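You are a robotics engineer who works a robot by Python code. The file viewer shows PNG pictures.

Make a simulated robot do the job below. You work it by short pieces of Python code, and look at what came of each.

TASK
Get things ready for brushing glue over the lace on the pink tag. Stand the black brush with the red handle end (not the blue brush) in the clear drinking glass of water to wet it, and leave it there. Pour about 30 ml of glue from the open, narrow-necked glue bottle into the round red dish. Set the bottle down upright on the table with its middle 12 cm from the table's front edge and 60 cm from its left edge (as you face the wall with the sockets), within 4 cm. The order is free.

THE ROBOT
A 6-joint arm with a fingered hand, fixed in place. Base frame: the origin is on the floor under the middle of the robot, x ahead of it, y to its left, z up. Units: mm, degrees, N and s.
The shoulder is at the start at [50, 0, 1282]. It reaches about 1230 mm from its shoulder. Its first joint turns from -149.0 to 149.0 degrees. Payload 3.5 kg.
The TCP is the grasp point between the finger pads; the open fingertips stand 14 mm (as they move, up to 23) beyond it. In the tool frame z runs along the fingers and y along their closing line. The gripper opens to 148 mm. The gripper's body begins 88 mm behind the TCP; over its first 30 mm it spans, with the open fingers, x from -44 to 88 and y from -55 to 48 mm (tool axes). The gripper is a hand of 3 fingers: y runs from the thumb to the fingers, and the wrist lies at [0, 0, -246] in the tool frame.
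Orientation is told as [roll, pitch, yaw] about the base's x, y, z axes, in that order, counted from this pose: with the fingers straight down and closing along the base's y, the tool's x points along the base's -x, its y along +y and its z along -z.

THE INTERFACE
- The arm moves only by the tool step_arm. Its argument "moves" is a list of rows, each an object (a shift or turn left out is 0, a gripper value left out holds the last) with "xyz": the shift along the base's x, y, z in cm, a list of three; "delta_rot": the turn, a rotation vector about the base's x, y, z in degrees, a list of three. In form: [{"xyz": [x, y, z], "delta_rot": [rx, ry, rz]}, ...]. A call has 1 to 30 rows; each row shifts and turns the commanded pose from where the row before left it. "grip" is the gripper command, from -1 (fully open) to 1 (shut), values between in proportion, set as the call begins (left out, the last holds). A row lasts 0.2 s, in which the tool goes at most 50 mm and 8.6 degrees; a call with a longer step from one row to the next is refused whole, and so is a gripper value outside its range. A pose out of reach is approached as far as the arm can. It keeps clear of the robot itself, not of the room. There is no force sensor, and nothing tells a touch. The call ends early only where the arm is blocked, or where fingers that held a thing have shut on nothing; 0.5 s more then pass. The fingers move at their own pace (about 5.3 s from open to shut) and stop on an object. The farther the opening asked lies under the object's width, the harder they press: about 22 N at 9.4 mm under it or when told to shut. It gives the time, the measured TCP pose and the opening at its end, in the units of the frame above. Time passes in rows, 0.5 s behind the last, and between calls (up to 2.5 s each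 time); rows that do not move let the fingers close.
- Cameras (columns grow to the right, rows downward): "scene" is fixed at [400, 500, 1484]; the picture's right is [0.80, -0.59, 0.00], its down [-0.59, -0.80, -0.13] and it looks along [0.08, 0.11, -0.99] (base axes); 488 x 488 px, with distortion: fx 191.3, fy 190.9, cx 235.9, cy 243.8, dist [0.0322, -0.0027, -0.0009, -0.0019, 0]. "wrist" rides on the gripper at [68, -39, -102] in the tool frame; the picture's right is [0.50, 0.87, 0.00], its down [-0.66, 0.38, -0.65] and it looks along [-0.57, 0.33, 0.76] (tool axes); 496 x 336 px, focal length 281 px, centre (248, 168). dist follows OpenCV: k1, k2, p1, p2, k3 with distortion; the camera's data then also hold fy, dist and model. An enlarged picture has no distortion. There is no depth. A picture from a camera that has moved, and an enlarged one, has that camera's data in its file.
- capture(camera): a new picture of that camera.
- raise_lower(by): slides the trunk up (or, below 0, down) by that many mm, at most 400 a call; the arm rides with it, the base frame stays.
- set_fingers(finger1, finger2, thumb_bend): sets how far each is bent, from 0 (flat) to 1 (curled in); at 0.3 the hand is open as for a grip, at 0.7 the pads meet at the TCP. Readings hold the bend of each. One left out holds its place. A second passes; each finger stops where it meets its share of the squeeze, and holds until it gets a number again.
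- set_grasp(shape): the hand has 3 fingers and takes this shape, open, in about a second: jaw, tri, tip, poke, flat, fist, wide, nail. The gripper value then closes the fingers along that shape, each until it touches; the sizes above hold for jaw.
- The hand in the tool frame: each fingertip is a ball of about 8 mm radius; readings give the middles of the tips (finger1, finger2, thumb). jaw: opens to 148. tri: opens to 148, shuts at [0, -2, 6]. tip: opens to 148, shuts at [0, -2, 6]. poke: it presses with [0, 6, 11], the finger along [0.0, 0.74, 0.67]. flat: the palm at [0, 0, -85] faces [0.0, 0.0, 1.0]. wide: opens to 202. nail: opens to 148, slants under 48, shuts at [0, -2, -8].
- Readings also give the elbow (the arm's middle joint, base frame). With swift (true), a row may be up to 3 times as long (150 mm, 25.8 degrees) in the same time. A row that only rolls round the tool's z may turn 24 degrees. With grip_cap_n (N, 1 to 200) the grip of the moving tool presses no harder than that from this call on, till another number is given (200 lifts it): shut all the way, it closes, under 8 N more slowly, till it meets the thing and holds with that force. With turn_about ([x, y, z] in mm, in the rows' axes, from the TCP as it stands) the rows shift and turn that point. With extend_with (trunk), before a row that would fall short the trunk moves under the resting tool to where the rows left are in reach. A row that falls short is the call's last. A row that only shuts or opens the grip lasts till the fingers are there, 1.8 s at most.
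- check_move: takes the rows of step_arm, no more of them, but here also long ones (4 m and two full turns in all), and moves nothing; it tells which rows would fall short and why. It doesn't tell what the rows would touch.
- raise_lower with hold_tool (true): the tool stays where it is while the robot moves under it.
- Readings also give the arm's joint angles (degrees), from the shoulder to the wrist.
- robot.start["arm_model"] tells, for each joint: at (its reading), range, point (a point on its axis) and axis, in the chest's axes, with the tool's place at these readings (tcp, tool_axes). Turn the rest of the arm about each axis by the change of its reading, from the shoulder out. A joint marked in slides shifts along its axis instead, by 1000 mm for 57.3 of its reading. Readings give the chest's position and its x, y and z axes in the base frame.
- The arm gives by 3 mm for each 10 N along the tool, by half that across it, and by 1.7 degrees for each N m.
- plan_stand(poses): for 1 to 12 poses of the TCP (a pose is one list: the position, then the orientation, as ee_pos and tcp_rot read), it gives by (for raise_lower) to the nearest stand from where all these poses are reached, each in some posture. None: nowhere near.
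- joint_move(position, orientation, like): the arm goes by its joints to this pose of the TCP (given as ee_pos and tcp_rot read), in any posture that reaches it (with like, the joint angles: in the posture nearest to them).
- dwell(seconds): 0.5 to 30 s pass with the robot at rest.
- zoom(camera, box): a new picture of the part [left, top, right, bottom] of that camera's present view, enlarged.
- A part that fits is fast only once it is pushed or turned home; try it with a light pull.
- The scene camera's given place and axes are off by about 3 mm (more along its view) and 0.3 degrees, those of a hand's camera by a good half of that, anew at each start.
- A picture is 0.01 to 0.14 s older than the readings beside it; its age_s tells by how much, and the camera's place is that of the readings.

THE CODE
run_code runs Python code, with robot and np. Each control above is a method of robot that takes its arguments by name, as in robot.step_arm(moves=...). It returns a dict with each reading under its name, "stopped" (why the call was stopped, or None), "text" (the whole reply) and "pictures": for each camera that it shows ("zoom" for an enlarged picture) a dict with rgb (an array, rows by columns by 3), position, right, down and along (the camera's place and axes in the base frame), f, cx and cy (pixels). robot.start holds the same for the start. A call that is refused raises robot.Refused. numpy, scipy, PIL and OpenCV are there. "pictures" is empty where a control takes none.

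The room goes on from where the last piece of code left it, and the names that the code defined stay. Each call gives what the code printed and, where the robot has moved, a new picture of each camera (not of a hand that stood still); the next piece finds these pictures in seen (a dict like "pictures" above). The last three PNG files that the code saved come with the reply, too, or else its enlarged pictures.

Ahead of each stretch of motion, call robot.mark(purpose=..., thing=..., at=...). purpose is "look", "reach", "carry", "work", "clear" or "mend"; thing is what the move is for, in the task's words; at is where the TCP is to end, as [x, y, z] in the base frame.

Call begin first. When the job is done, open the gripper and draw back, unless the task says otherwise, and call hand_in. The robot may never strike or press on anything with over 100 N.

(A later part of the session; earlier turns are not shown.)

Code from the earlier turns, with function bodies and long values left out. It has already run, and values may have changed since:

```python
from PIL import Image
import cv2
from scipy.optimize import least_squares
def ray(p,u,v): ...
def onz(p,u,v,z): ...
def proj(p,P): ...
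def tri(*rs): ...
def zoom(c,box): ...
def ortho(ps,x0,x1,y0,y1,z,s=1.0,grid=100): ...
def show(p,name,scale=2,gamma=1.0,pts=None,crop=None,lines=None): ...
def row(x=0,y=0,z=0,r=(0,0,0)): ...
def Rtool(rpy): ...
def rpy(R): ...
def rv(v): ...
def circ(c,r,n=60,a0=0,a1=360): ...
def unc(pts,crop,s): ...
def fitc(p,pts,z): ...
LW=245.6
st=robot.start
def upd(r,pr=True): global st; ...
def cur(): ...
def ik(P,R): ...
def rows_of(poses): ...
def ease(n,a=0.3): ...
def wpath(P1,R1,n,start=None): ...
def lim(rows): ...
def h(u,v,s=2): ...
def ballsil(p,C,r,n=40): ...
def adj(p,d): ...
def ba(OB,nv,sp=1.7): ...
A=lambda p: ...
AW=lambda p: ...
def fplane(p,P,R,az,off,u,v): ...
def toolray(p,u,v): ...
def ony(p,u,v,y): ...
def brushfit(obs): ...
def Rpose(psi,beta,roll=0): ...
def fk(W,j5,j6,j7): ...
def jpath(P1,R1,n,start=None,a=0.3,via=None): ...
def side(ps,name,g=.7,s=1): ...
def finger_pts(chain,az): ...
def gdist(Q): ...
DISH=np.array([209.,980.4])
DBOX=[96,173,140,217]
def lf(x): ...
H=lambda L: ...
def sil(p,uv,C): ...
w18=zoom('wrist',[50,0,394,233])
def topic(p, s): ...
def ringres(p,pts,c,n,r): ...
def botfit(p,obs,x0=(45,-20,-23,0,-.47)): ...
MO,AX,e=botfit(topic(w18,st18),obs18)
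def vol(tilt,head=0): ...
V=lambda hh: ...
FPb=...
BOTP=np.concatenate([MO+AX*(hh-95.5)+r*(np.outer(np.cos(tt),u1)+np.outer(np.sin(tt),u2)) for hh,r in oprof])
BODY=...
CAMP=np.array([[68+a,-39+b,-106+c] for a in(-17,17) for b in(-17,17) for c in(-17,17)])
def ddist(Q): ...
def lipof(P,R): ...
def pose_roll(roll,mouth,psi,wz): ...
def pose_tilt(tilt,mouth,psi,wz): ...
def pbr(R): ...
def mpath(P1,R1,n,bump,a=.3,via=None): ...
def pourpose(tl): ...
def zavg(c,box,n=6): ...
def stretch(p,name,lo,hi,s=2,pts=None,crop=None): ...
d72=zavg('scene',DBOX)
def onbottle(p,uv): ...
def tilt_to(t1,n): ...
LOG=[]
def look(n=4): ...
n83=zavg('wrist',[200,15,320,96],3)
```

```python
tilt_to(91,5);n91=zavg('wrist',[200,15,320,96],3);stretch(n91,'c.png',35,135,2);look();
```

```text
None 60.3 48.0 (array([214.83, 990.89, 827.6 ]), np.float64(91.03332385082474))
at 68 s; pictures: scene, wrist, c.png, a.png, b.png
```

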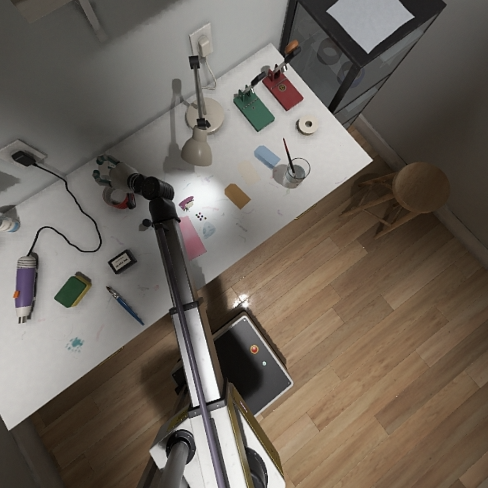

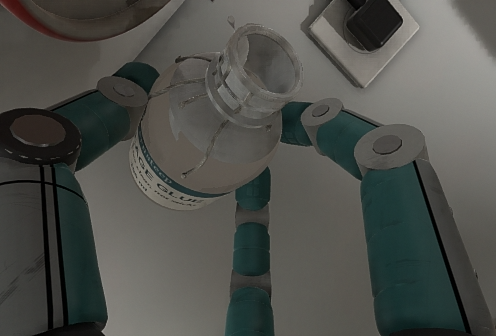

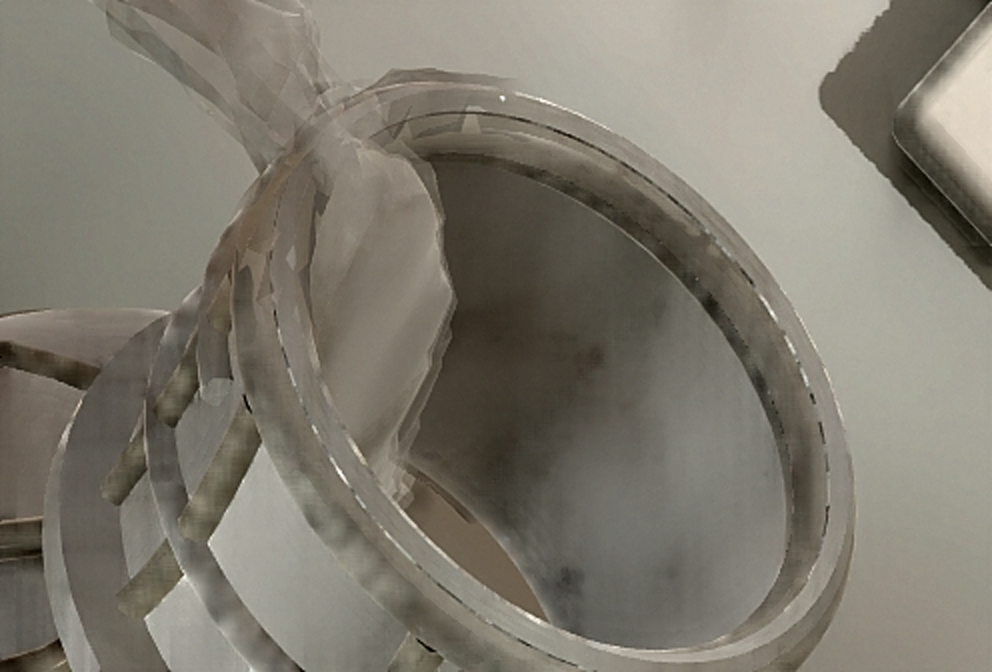

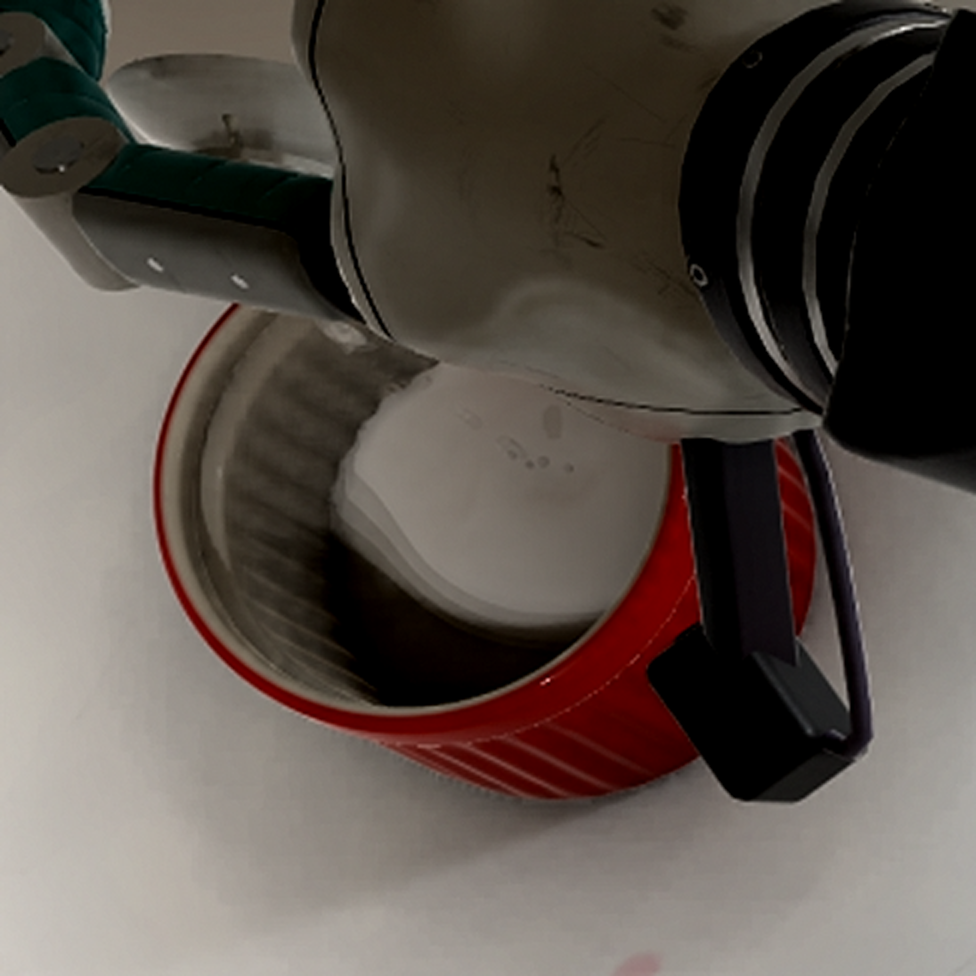

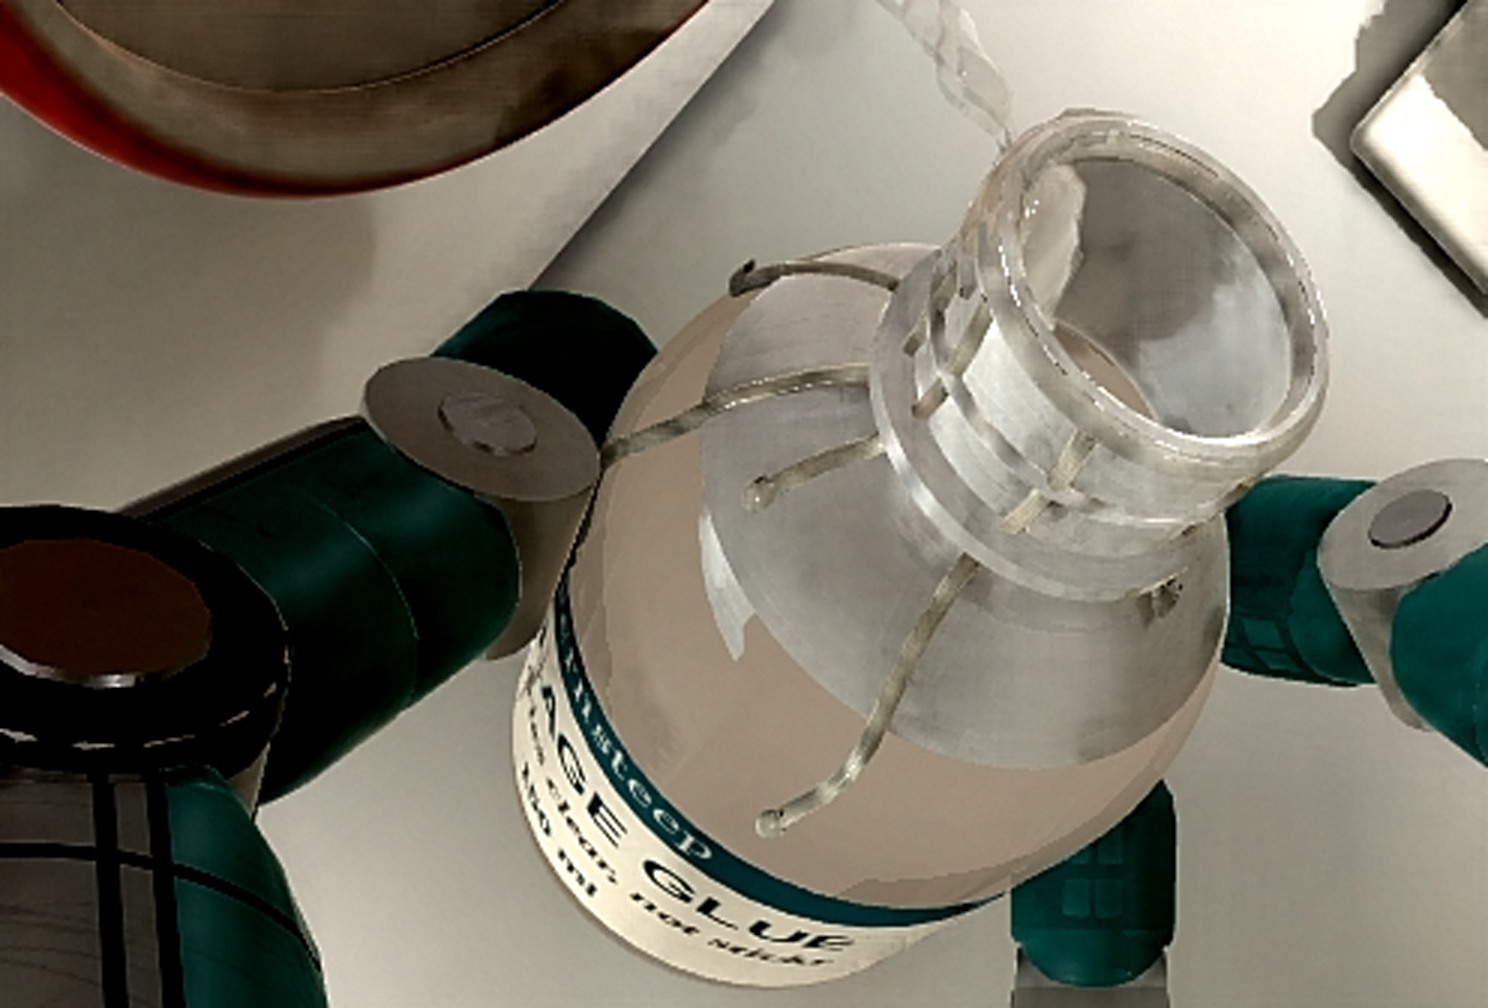

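```python
d1,b1=look(1);stretch(d1,'a.png',20,170,4,crop=(130,150,360,370))
fl=[h(*p) for p in [(500,358),(455,378),(415,403),(382,437),(360,470),(345,510)]]
print([np.linalg.norm(onz(A(d72),*p,760.5)[:2]-DISH).round(1) for p in fl])
```

```text
[np.float64(37.4), np.float64(37.3), np.float64(37.7), np.float64(37.7), np.float64(37.7), np.float64(37.4)]
at 72 s; pictures: b.png, a.png
```

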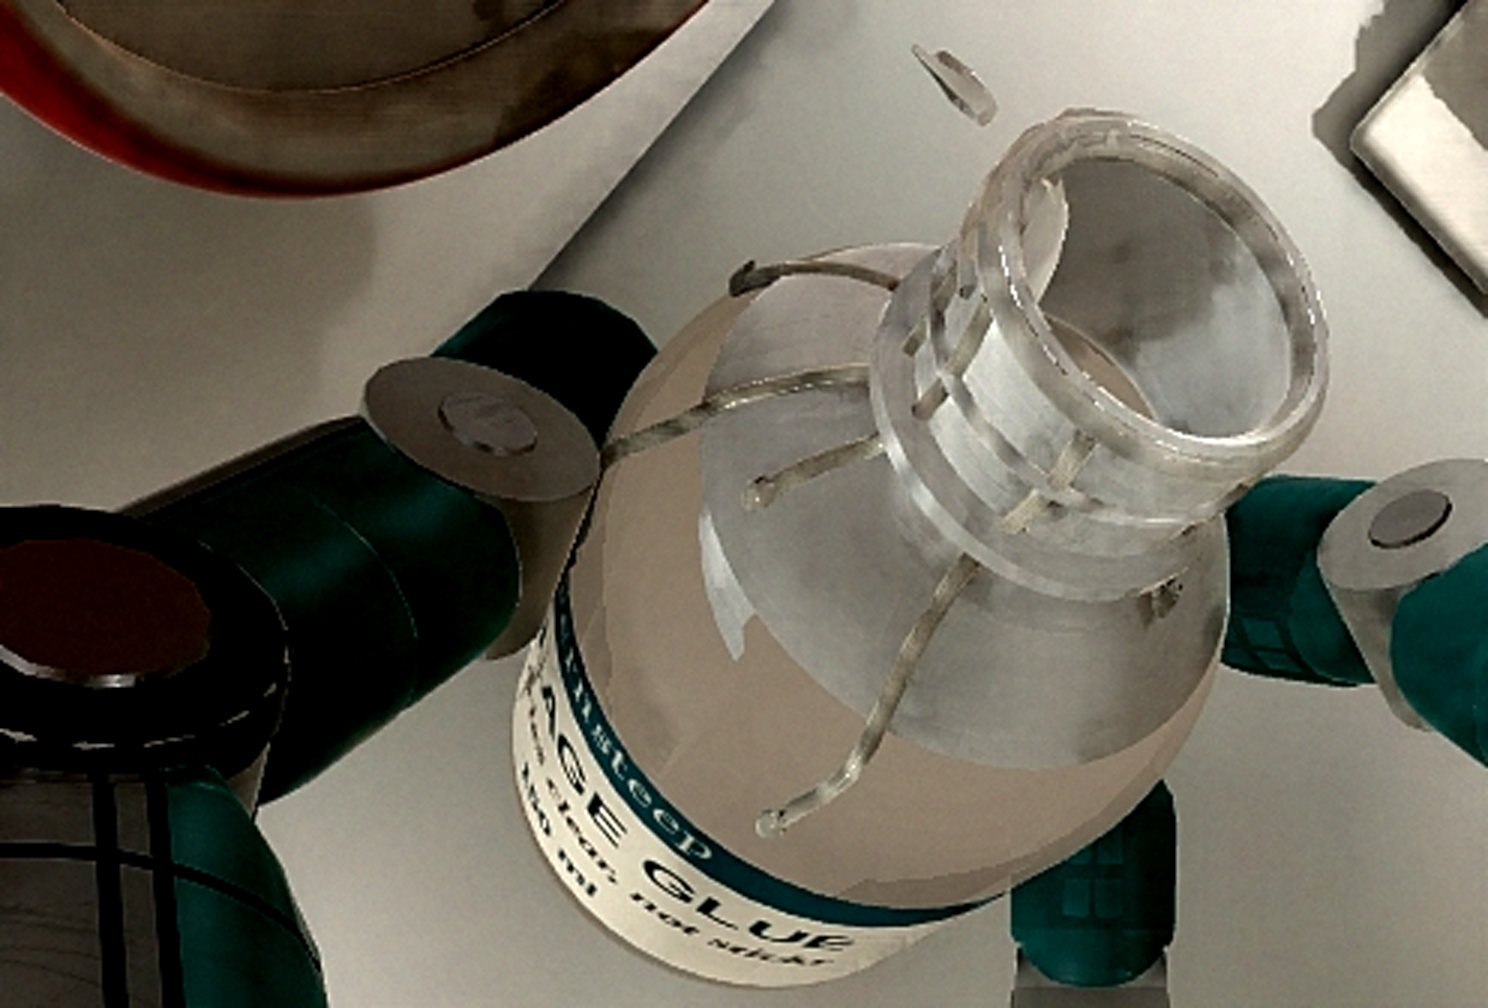

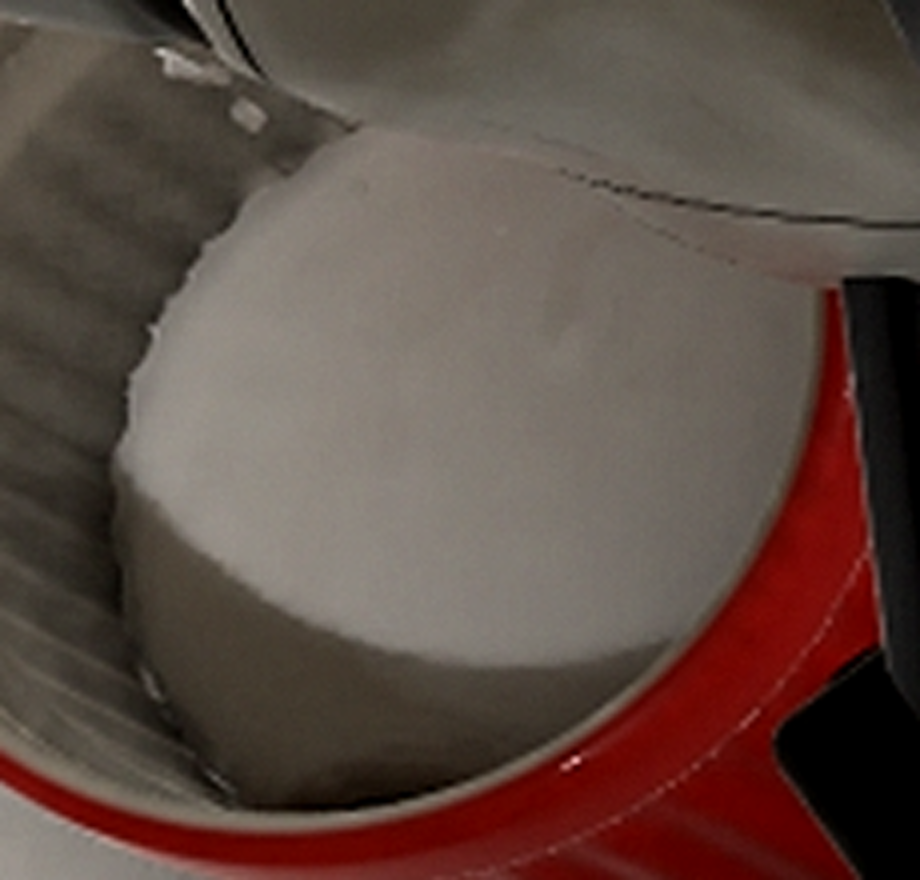

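```python
from scipy.optimize import brentq
def level(p,uv): return brentq(lambda z:np.linalg.norm(onz(A(p),*uv,z)[:2]-DISH)-(37.55+0.06*(z-760.5)),735,795)-760.5
eg=unc([(345,130),(290,175),(245,205),(205,252),(165,305),(140,365),(127,420),(114,480),(118,570),(140,670),(185,750)],(130,150),4)
print(np.round([level(d1,uv) for uv in eg],1),'ml/mm',np.pi*37.9**2/1000)
P,R,_=cur();lip,tl=lipof(P,R)
for uv in H([(745,630),(715,695),(690,740),(662,788)]):
    X,hh=onbottle(b1,uv);print(X,hh,round(X[2]-lip[2],1),round(vol(tl,X[2]-lip[2]),1))
```

```text
[5.2 4.5 5.3 5.1 5.5 5.1 4.6 4.9 4.5 5.2 5.5] ml/mm 4.512615103542914
[ 251.15 1004.16  830.89] 63.76599425921436 3.3 45.0
[ 256.64 1007.68  832.15] 57.71745795078591 4.6 49.8
[ 261.42 1012.71  832.78] 50.845952170030316 5.2 52.3
[ 268.01 1022.01  833.39] 39.44736417261027 5.8 54.7
at 72 s; pictures: none, as the robot has not moved
```

```python
def edgelevel(p,a0=95,a1=175,pr=True):
    q=A(p);g=cv2.GaussianBlur(p['rgb'].mean(2).astype(np.float32),(0,0),1.0);out=[]
    hz=np.arange(-2,16,.05)
    for a in np.radians(np.arange(a0,a1,2.)):
        r=37.55+.06*hz;uv=proj(q,np.stack([DISH[0]+r*np.cos(a),DISH[1]+r*np.sin(a),760.5+hz],1)).astype(np.float32)
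        from scipy.ndimage import map_coordinates
        v=map_coordinates(g,[uv[:,1],uv[:,0]],order=3);out.append(hz[np.argmin(np.gradient(v))])
    out=np.array(out)
    if pr: print(np.round(out,1))
    return np.median(out),np.median(out)*4.51
print(edgelevel(d1,110,165))
tilt_to(93.2,3)
upd(robot.dwell(seconds=3),False)
d2,b2=look(1);stretch(d2,'a.png',20,170,4,crop=(130,150,360,370));print(edgelevel(d2,110,165))
```

```text
[5.5 5.4 5.1 5.1 5.6 5.4 5.7 5.  5.1 5.6 5.6 5.1 4.6 4.6 5.1 5.4 2.7 4.5 4.6 5.  5.2 2.5 3.8 4.2 4.5 4.9 5.3 2.7]
(np.float64(5.050000000000006), np.float64(22.775500000000026))
None 76.6 48.0 (array([215.01, 991.66, 825.34]), np.float64(93.46758246951308))
[ 5.7  5.8  5.4  5.4  5.7  5.8  5.9  5.4  5.4  5.8  5.8  5.9  5.3  5.3  5.8  6.1  3.2 -0.8 -2.   5.2  5.4  5.3  4.7  5.1  5.5  5.7  6.2  4.9]
(np.float64(5.400000000000007), np.float64(24.354000000000028))
at 82 s; pictures: scene, wrist, b.png, a.png
```

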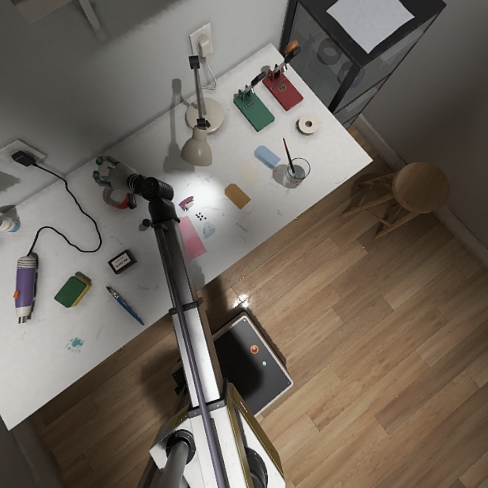

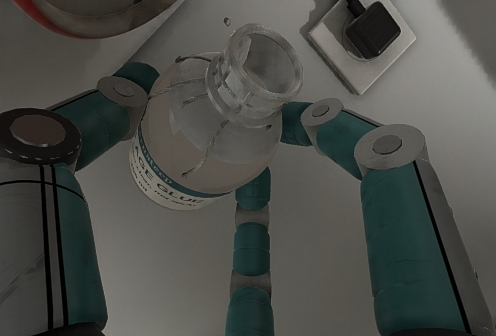

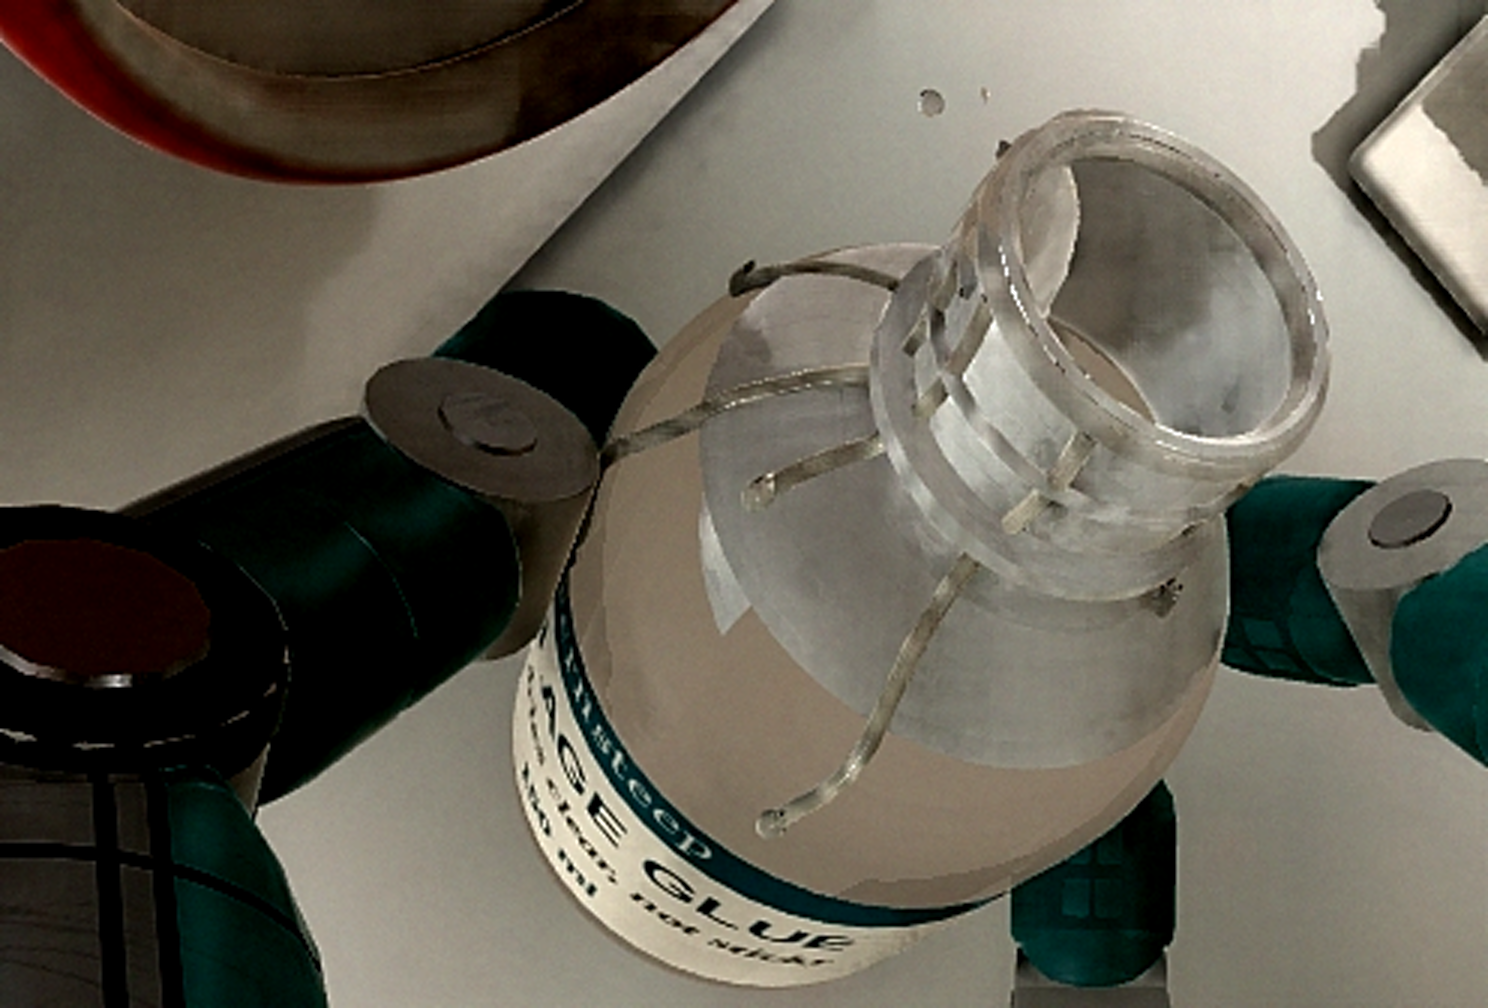

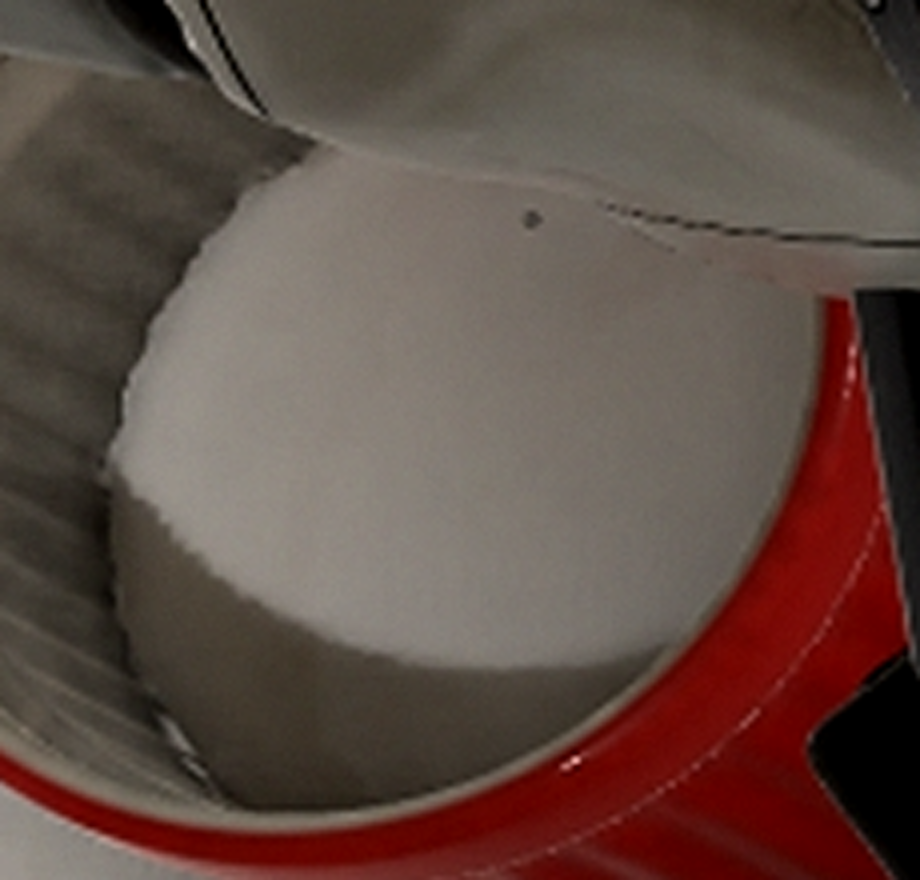

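```python
P,R,_=cur();lip,tl=lipof(P,R)
for uv in H([(748,607),(722,636),(680,700),(640,760)]):
    X,hh=onbottle(b2,uv);print(X,hh,round(X[2]-lip[2],1),round(vol(tl,X[2]-lip[2]),1))
d3=zavg('scene',DBOX,1);print(edgelevel(d3,110,165));stretch(d3,'a.png',20,170,4,crop=(130,150,360,370))
b3=zavg('wrist',[115,95,255,190],1);g=b3['rgb'][100:250,120:260].mean();stretch(b3,'b.png',g-22,g+22,3)
```

```text
[ 250.62 1006.56  826.87] 63.10551707089826 1.4 30.1
[ 253.62 1008.26  826.9 ] 60.01793940751662 1.5 30.2
[ 260.53 1015.96  827.71] 49.74070666542782 2.3 33.0
[ 269.13 1028.72  828.48] 34.33107724143498 3.1 35.8
[6.  6.  5.6 5.6 6.  6.4 6.4 5.7 5.7 6.1 6.2 6.2 5.5 5.6 6.  6.3 4.  3.3 5.4 5.8 5.9 6.  6.5 5.2 8.1 8.1 7.  4.8]
(np.float64(5.950000000000007), np.float64(26.83450000000003))
at 86 s; pictures: a.png, b.png
```

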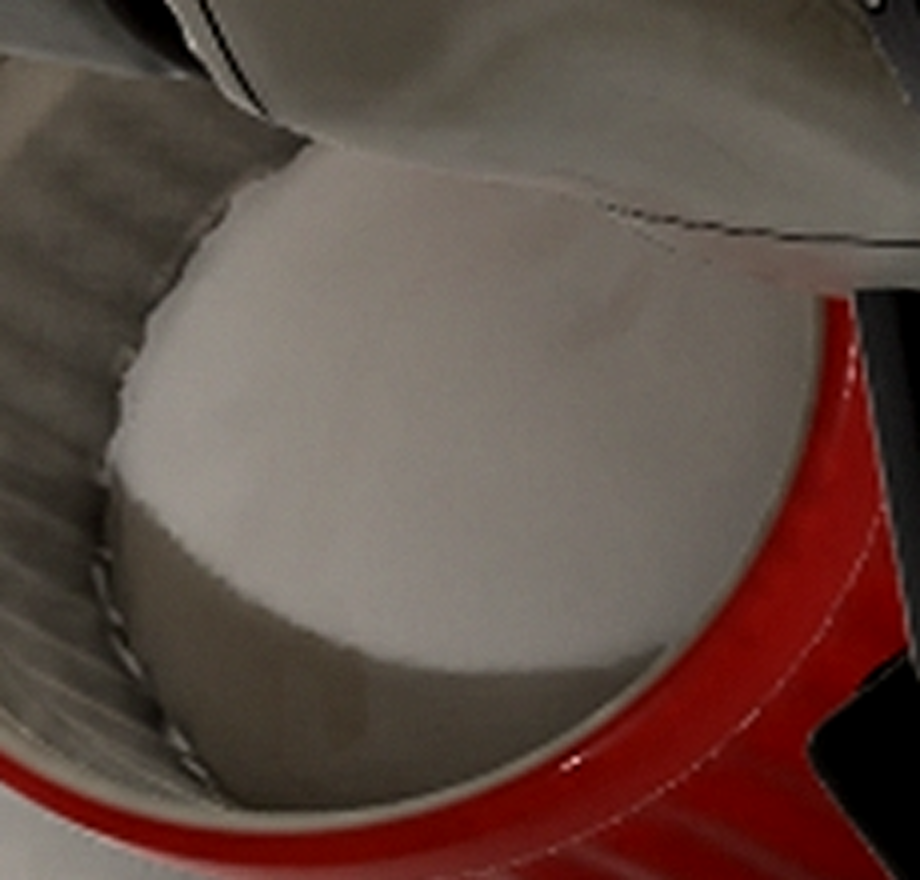

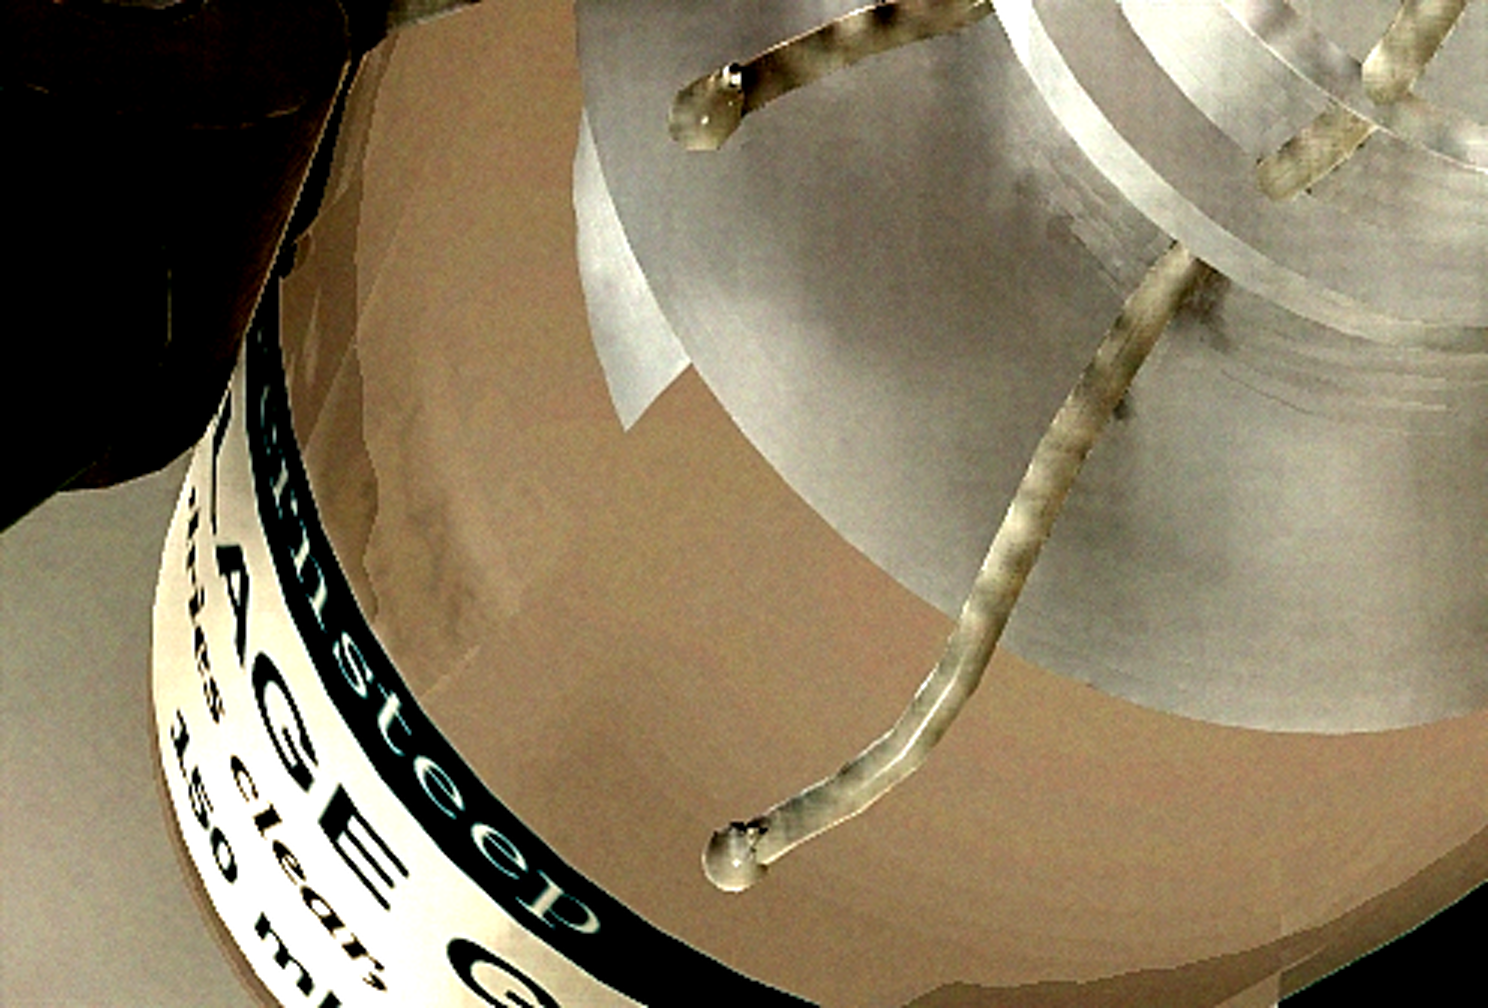

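```python
tilt_to(70,7)
upd(robot.dwell(seconds=1.5),False)
d4,b4=look(1);stretch(d4,'a.png',20,170,4,crop=(130,150,360,370));print(edgelevel(d4,95,175))
b5=zavg('wrist',[110,50,330,200],1);g=b5['rgb'][180:280,100:200].mean();stretch(b5,'c.png',g-25,g+25,3)
```

```text
None 91.1 48.0 (array([211.31, 988.95, 852.04]), np.float64(70.41639546422621))
[ 6.   6.6  7.2  7.2  6.5  5.9  6.3  7.2  7.2  6.6  5.9  6.3  7.2  7.3  6.7  5.9  6.3  7.1  7.4  6.3  5.8  6.2  7.   7.5  2.8 -0.7 -2.   7.3  7.5  7.3  5.7
  7.8  7.5  7.4  7.4  5.9  7.1  7.5  7.9  7.9]
(np.float64(7.0250000000000075), np.float64(31.68275000000003))
at 93 s; pictures: scene, wrist, b.png, a.png, c.png
```

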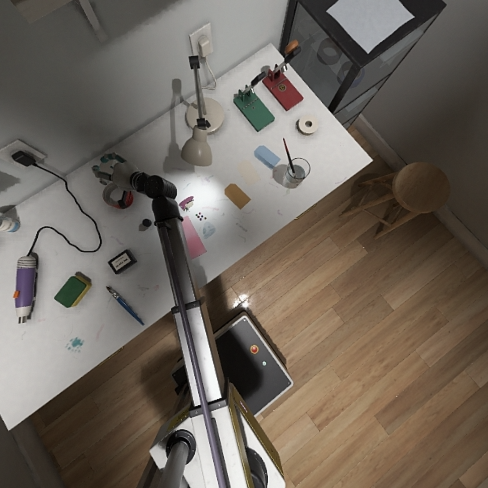

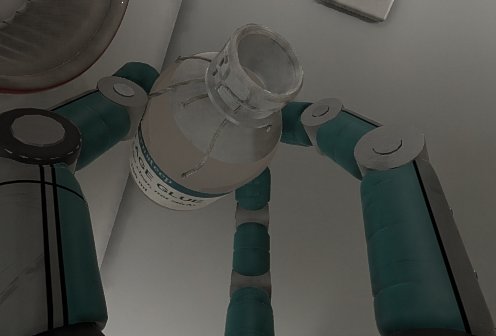

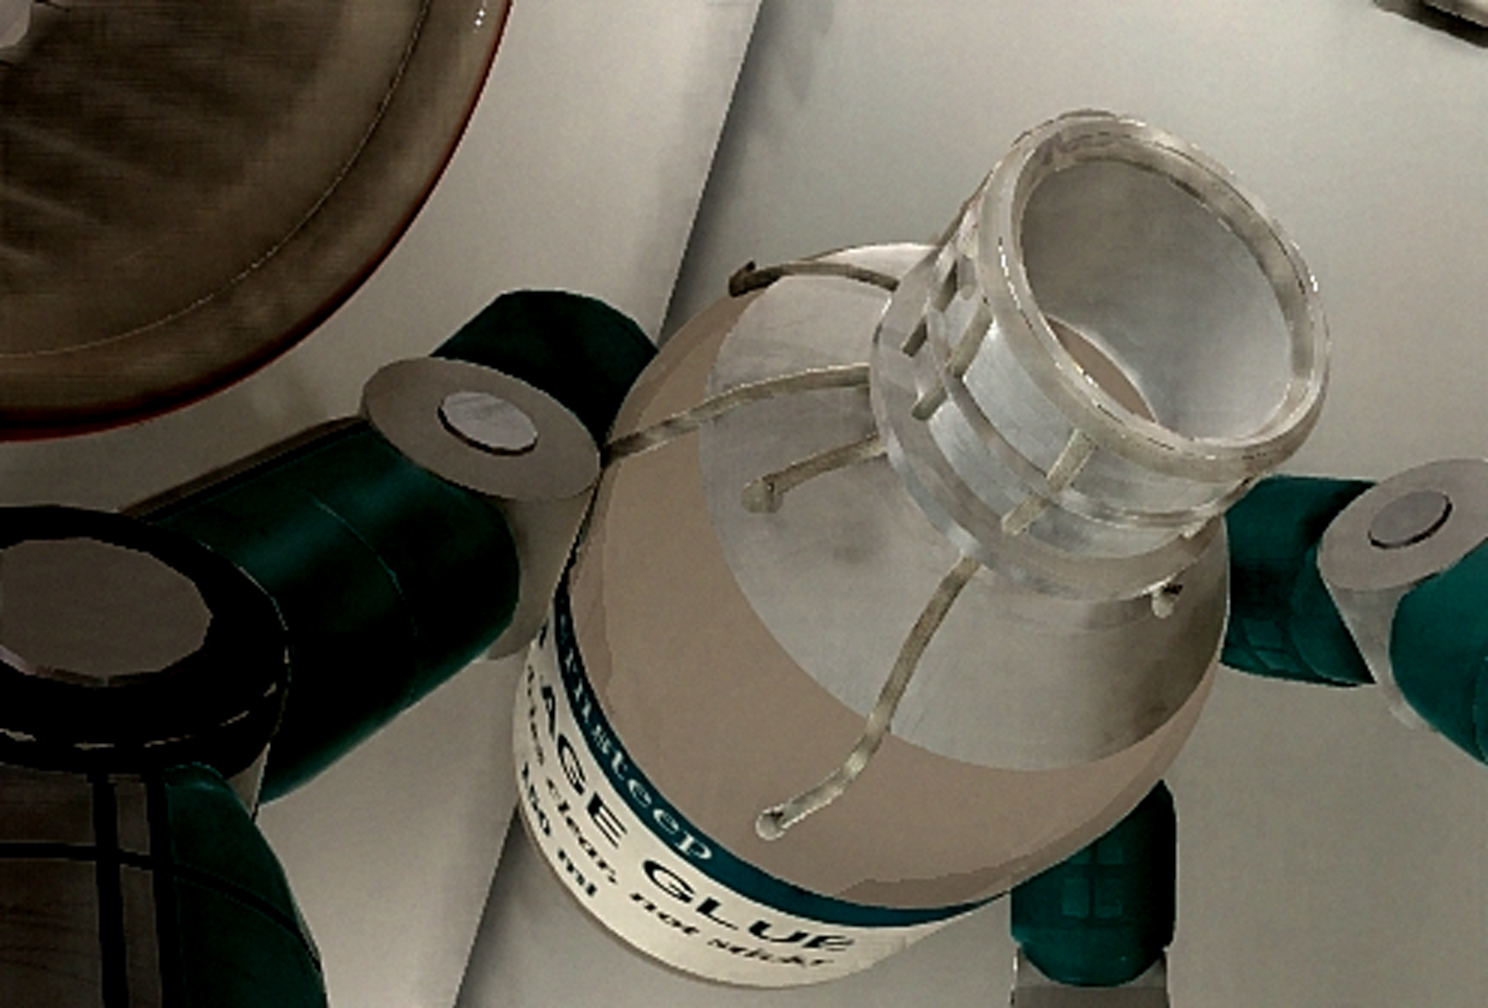

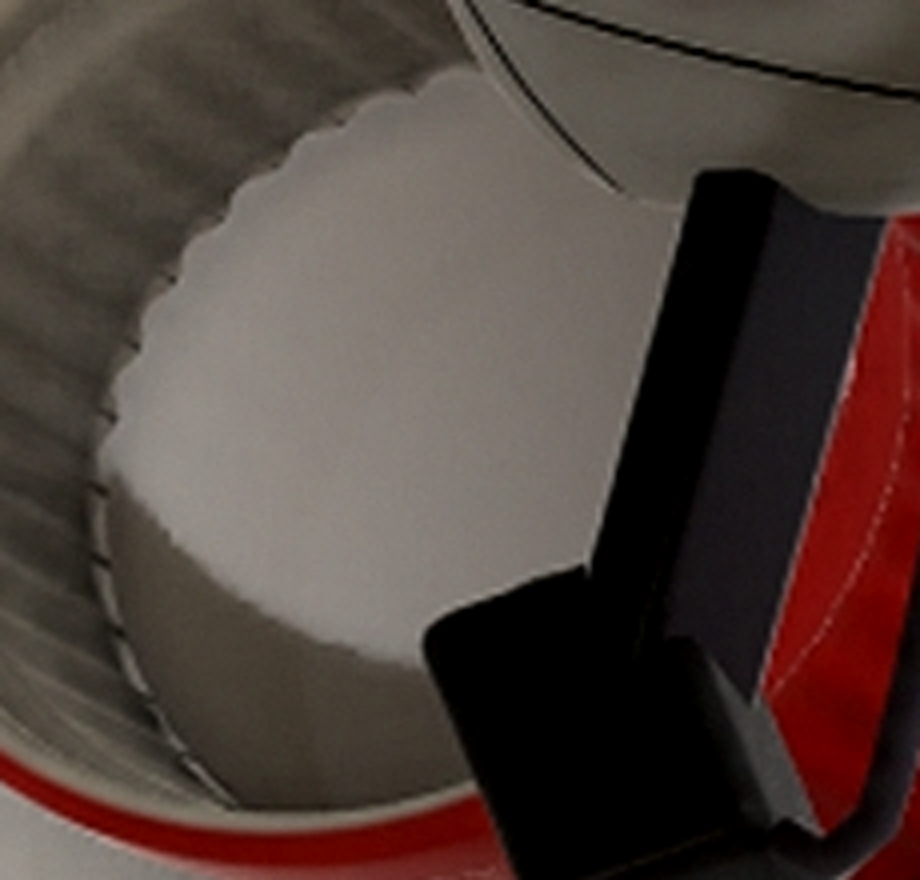

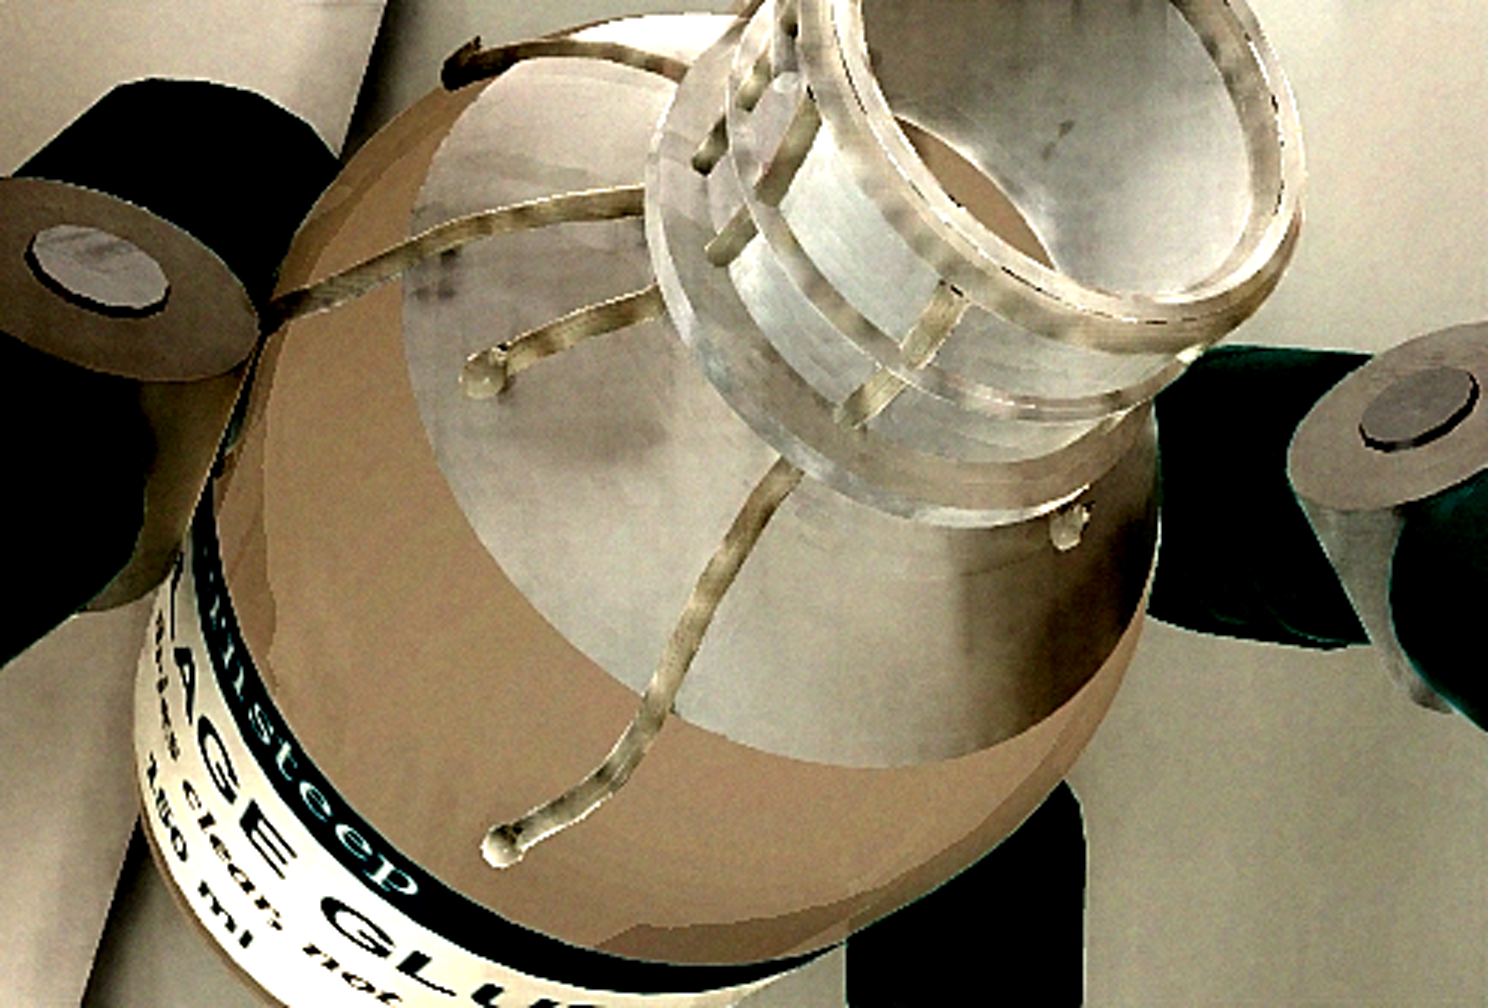

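```python
TGT=np.array([-492.3+600,520+120.])
w20=zoom('wrist',[50,0,394,233]);side([w18,w20],'a.png',.7,1.5)
B0=MO-95.5*AX
s=least_squares(lambda x:(Rpose(118,x[0],x[1])@AX)[:2],[25,0]);print(s.x);RU=Rpose(118,*s.x)
P,R,Wc=cur()
PU=np.r_[TGT,0]-RU@B0;PU[2]=Wc[2]+LW*RU[2,2];print(PU,PU+RU@B0,ik(PU,RU))
ps=mpath(PU,RU,24,38,via=[250,900]);rows=rows_of(ps);print(lim(rows))
for p,r in ps[::2]:
    Q=np.concatenate([BOTP,FPb-0,CAMP,BODY])@r.T+p
    print(p,lipof(p,r)[1].round(1),'dish',ddist(BOTP@r.T+p).min().round(1),(ddist(FPb@r.T+p).min()-10).round(1),'minz',Q[:,2].min().round(),'maxx',Q[:,0].max().round(),ik(p,r)[[1,3,4,5]])
print(robot.check_move(moves=rows)['text'])
```

```text
[25.58 -1.32]
[124.32 647.73 816.82] [107.7  640.   771.35] [-68.48 486.03 922.88  57.81 -54.16  18.91]
(np.float64(30.126028395122162), np.float64(4.250309521304332))
[ 246.1 1034.1  861.9] 70.2 dish 21.7 6.9 minz 804.0 maxx 415.0 [881.07  71.25 -50.56 -63.78]
[ 247.98 1029.55  864.21] 68.9 dish 22.9 9.0 minz 806.0 maxx 417.0 [877.06  72.01 -50.67 -62.61]
[ 252.01 1015.8   869.73] 65.1 dish 24.4 15.3 minz 809.0 maxx 422.0 [864.76  73.83 -50.99 -59.09]
[254.58 993.16 875.25] 59.2 dish 21.1 23.2 minz 813.0 maxx 425.0 [843.81  75.65 -51.48 -53.37]
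[252.88 963.75 878.05] 52.4 dish 17.7 29.8 minz 815.0 maxx 424.0 [815.51  76.61 -52.   -46.19]
[246.38 929.83 877.4 ] 45.3 dish 18.5 36.8 minz 814.0 maxx 416.0 [781.68  76.5  -52.48 -38.26]
[235.23 891.37 873.46] 37.9 dish 31.6 63.3 minz 810.0 maxx 405.0 [742.3   75.39 -52.89 -29.7 ]
[219.56 848.25 866.42] 30.2 dish 60.5 86.7 minz 805.0 maxx 388.0 [697.32  73.33 -53.26 -20.54]
[199.5  800.38 856.48] 22.3 dish 106.1 122.1 minz 798.0 maxx 367.0 [646.85  70.37 -53.58 -10.79]
[175.31 748.07 843.92] 14.3 dish 163.9 171.8 minz 789.0 maxx 340.0 [591.48  66.54 -53.85  -0.49]
[150.39 697.77 830.71] 6.9 dish 222.9 222.7 minz 780.0 maxx 313.0 [538.39  62.38 -54.05   9.23]
[131.42 661.15 820.61] 1.8 dish 265.9 258.8 minz 774.0 maxx 291.0 [500.01  59.08 -54.14  16.3 ]
[124.32 647.73 816.82] 0.0 dish 281.7 272.4 minz 771.0 maxx 283.0 [486.03  57.81 -54.16  18.91]
every row is in reach
fingertips at the last pose, as now bent (base frame): [[129.0, 664.0, 830.0], [139.0, 652.0, 799.0], [78.0, 631.0, 813.0]]
at 93 s; pictures: scene, wrist, a.png
```

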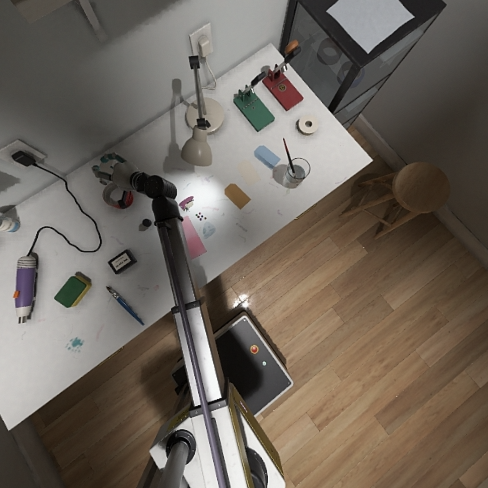

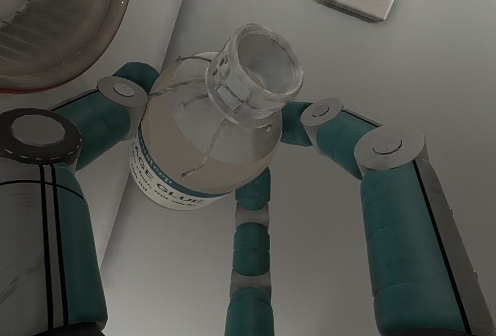

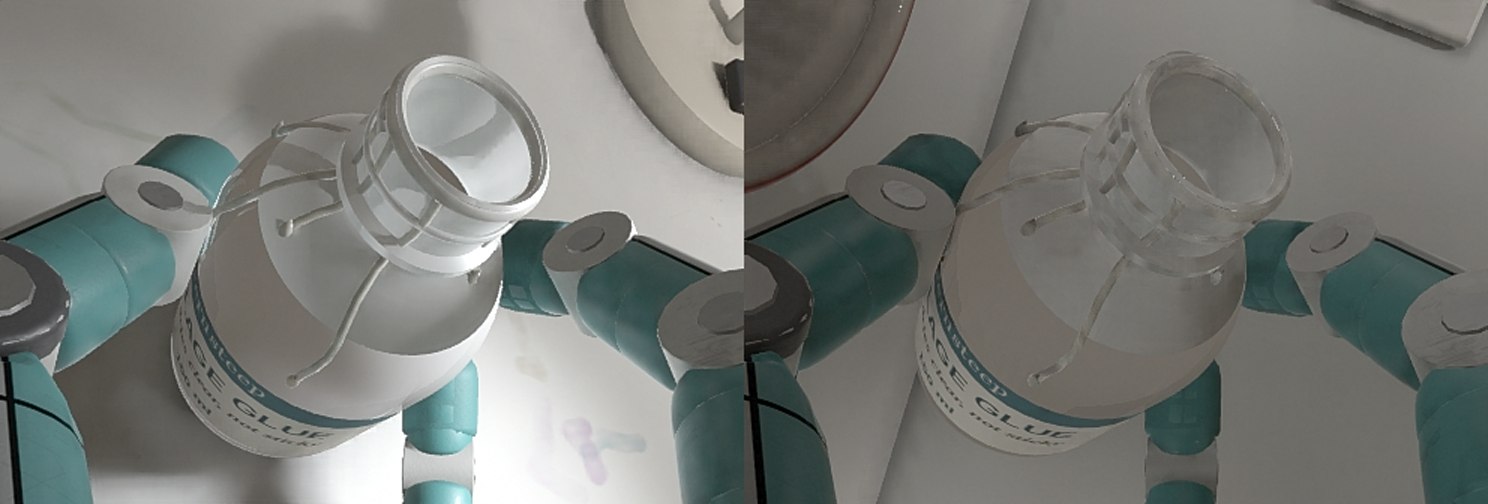

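```python
d5=zavg('scene',DBOX,6)
e5=zavg('wrist',[0,0,83,56],3);stretch(e5,'b.png',20,100,2)
def unwrap(p):
    q=A(p);hz=np.arange(14,-6,-.05);a=np.radians(np.arange(185,85,-.1));r=(37.55+.06*hz)[:,None]
    X=np.stack([DISH[0]+r*np.cos(a),DISH[1]+r*np.sin(a),np.repeat((760.5+hz)[:,None],len(a),1)],-1)
    uv=proj(q,X.reshape(-1,3)).reshape(X.shape[:2]+(2,)).astype(np.float32)
    im=cv2.remap(p['rgb'].astype(np.float32),uv[...,0],uv[...,1],cv2.INTER_CUBIC);return hz,im
hz,u0=unwrap(d72);_,u5=unwrap(d5)
im=np.concatenate([np.clip((u-u.min())/(np.percentile(u,99)-u.min()),0,1)*255 for u in (u0,u5)]).astype(np.uint8)
for k in (0,400):
    for hh in (0,5,10): im[k+int((14-hh)/.05),::6]=(0,255,0)
Image.fromarray(im).save('a.png')
p0=u0[:,480:880].mean((1,2));p5=u5[:,480:880].mean((1,2))
print(np.c_[hz,p0,p5][::10].round(1))
```

```text
[[14.  51.7 56.2]
 [13.5 51.6 56.1]
 [13.  51.4 55.9]
 [12.5 51.1 55.3]
 [12.  50.8 55. ]
 [11.5 50.3 54.5]
 [11.  49.9 54. ]
 [10.5 49.9 53.7]
 [10.  50.  53.3]
 [ 9.5 50.  52.7]
 [ 9.  50.1 51.7]
 [ 8.5 50.3 52.5]
 [ 8.  50.5 55.6]
 [ 7.5 50.6 60.6]
 [ 7.  50.3 71.1]
 [ 6.5 50.  78.6]
 [ 6.  49.7 85.3]
 [ 5.5 49.3 92.9]
 [ 5.  49.  93.2]
 [ 4.5 48.5 92.9]
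 [ 4.  48.3 93.1]
 [ 3.5 47.7 94.1]
 [ 3.  47.3 95.1]
 [ 2.5 46.7 96.1]
 [ 2.  46.6 96.7]
 [ 1.5 46.7 97.3]
 [ 1.  48.4 98.1]
 [ 0.5 53.  98.7]
 [-0.  57.6 99.1]
 [-0.5 58.7 99.5]
 [-1.  57.3 99.7]
 [-1.5 56.4 99.9]
 [-2.  56.9 99.8]
 [-2.5 57.6 99.7]
 [-3.  58.2 99.6]
 [-3.5 59.1 99.5]
 [-4.  59.8 99.3]
 [-4.5 60.5 99.2]
 [-5.  61.1 99. ]
 [-5.5 61.5 98.8]]
at 93 s; pictures: b.png, a.png
```

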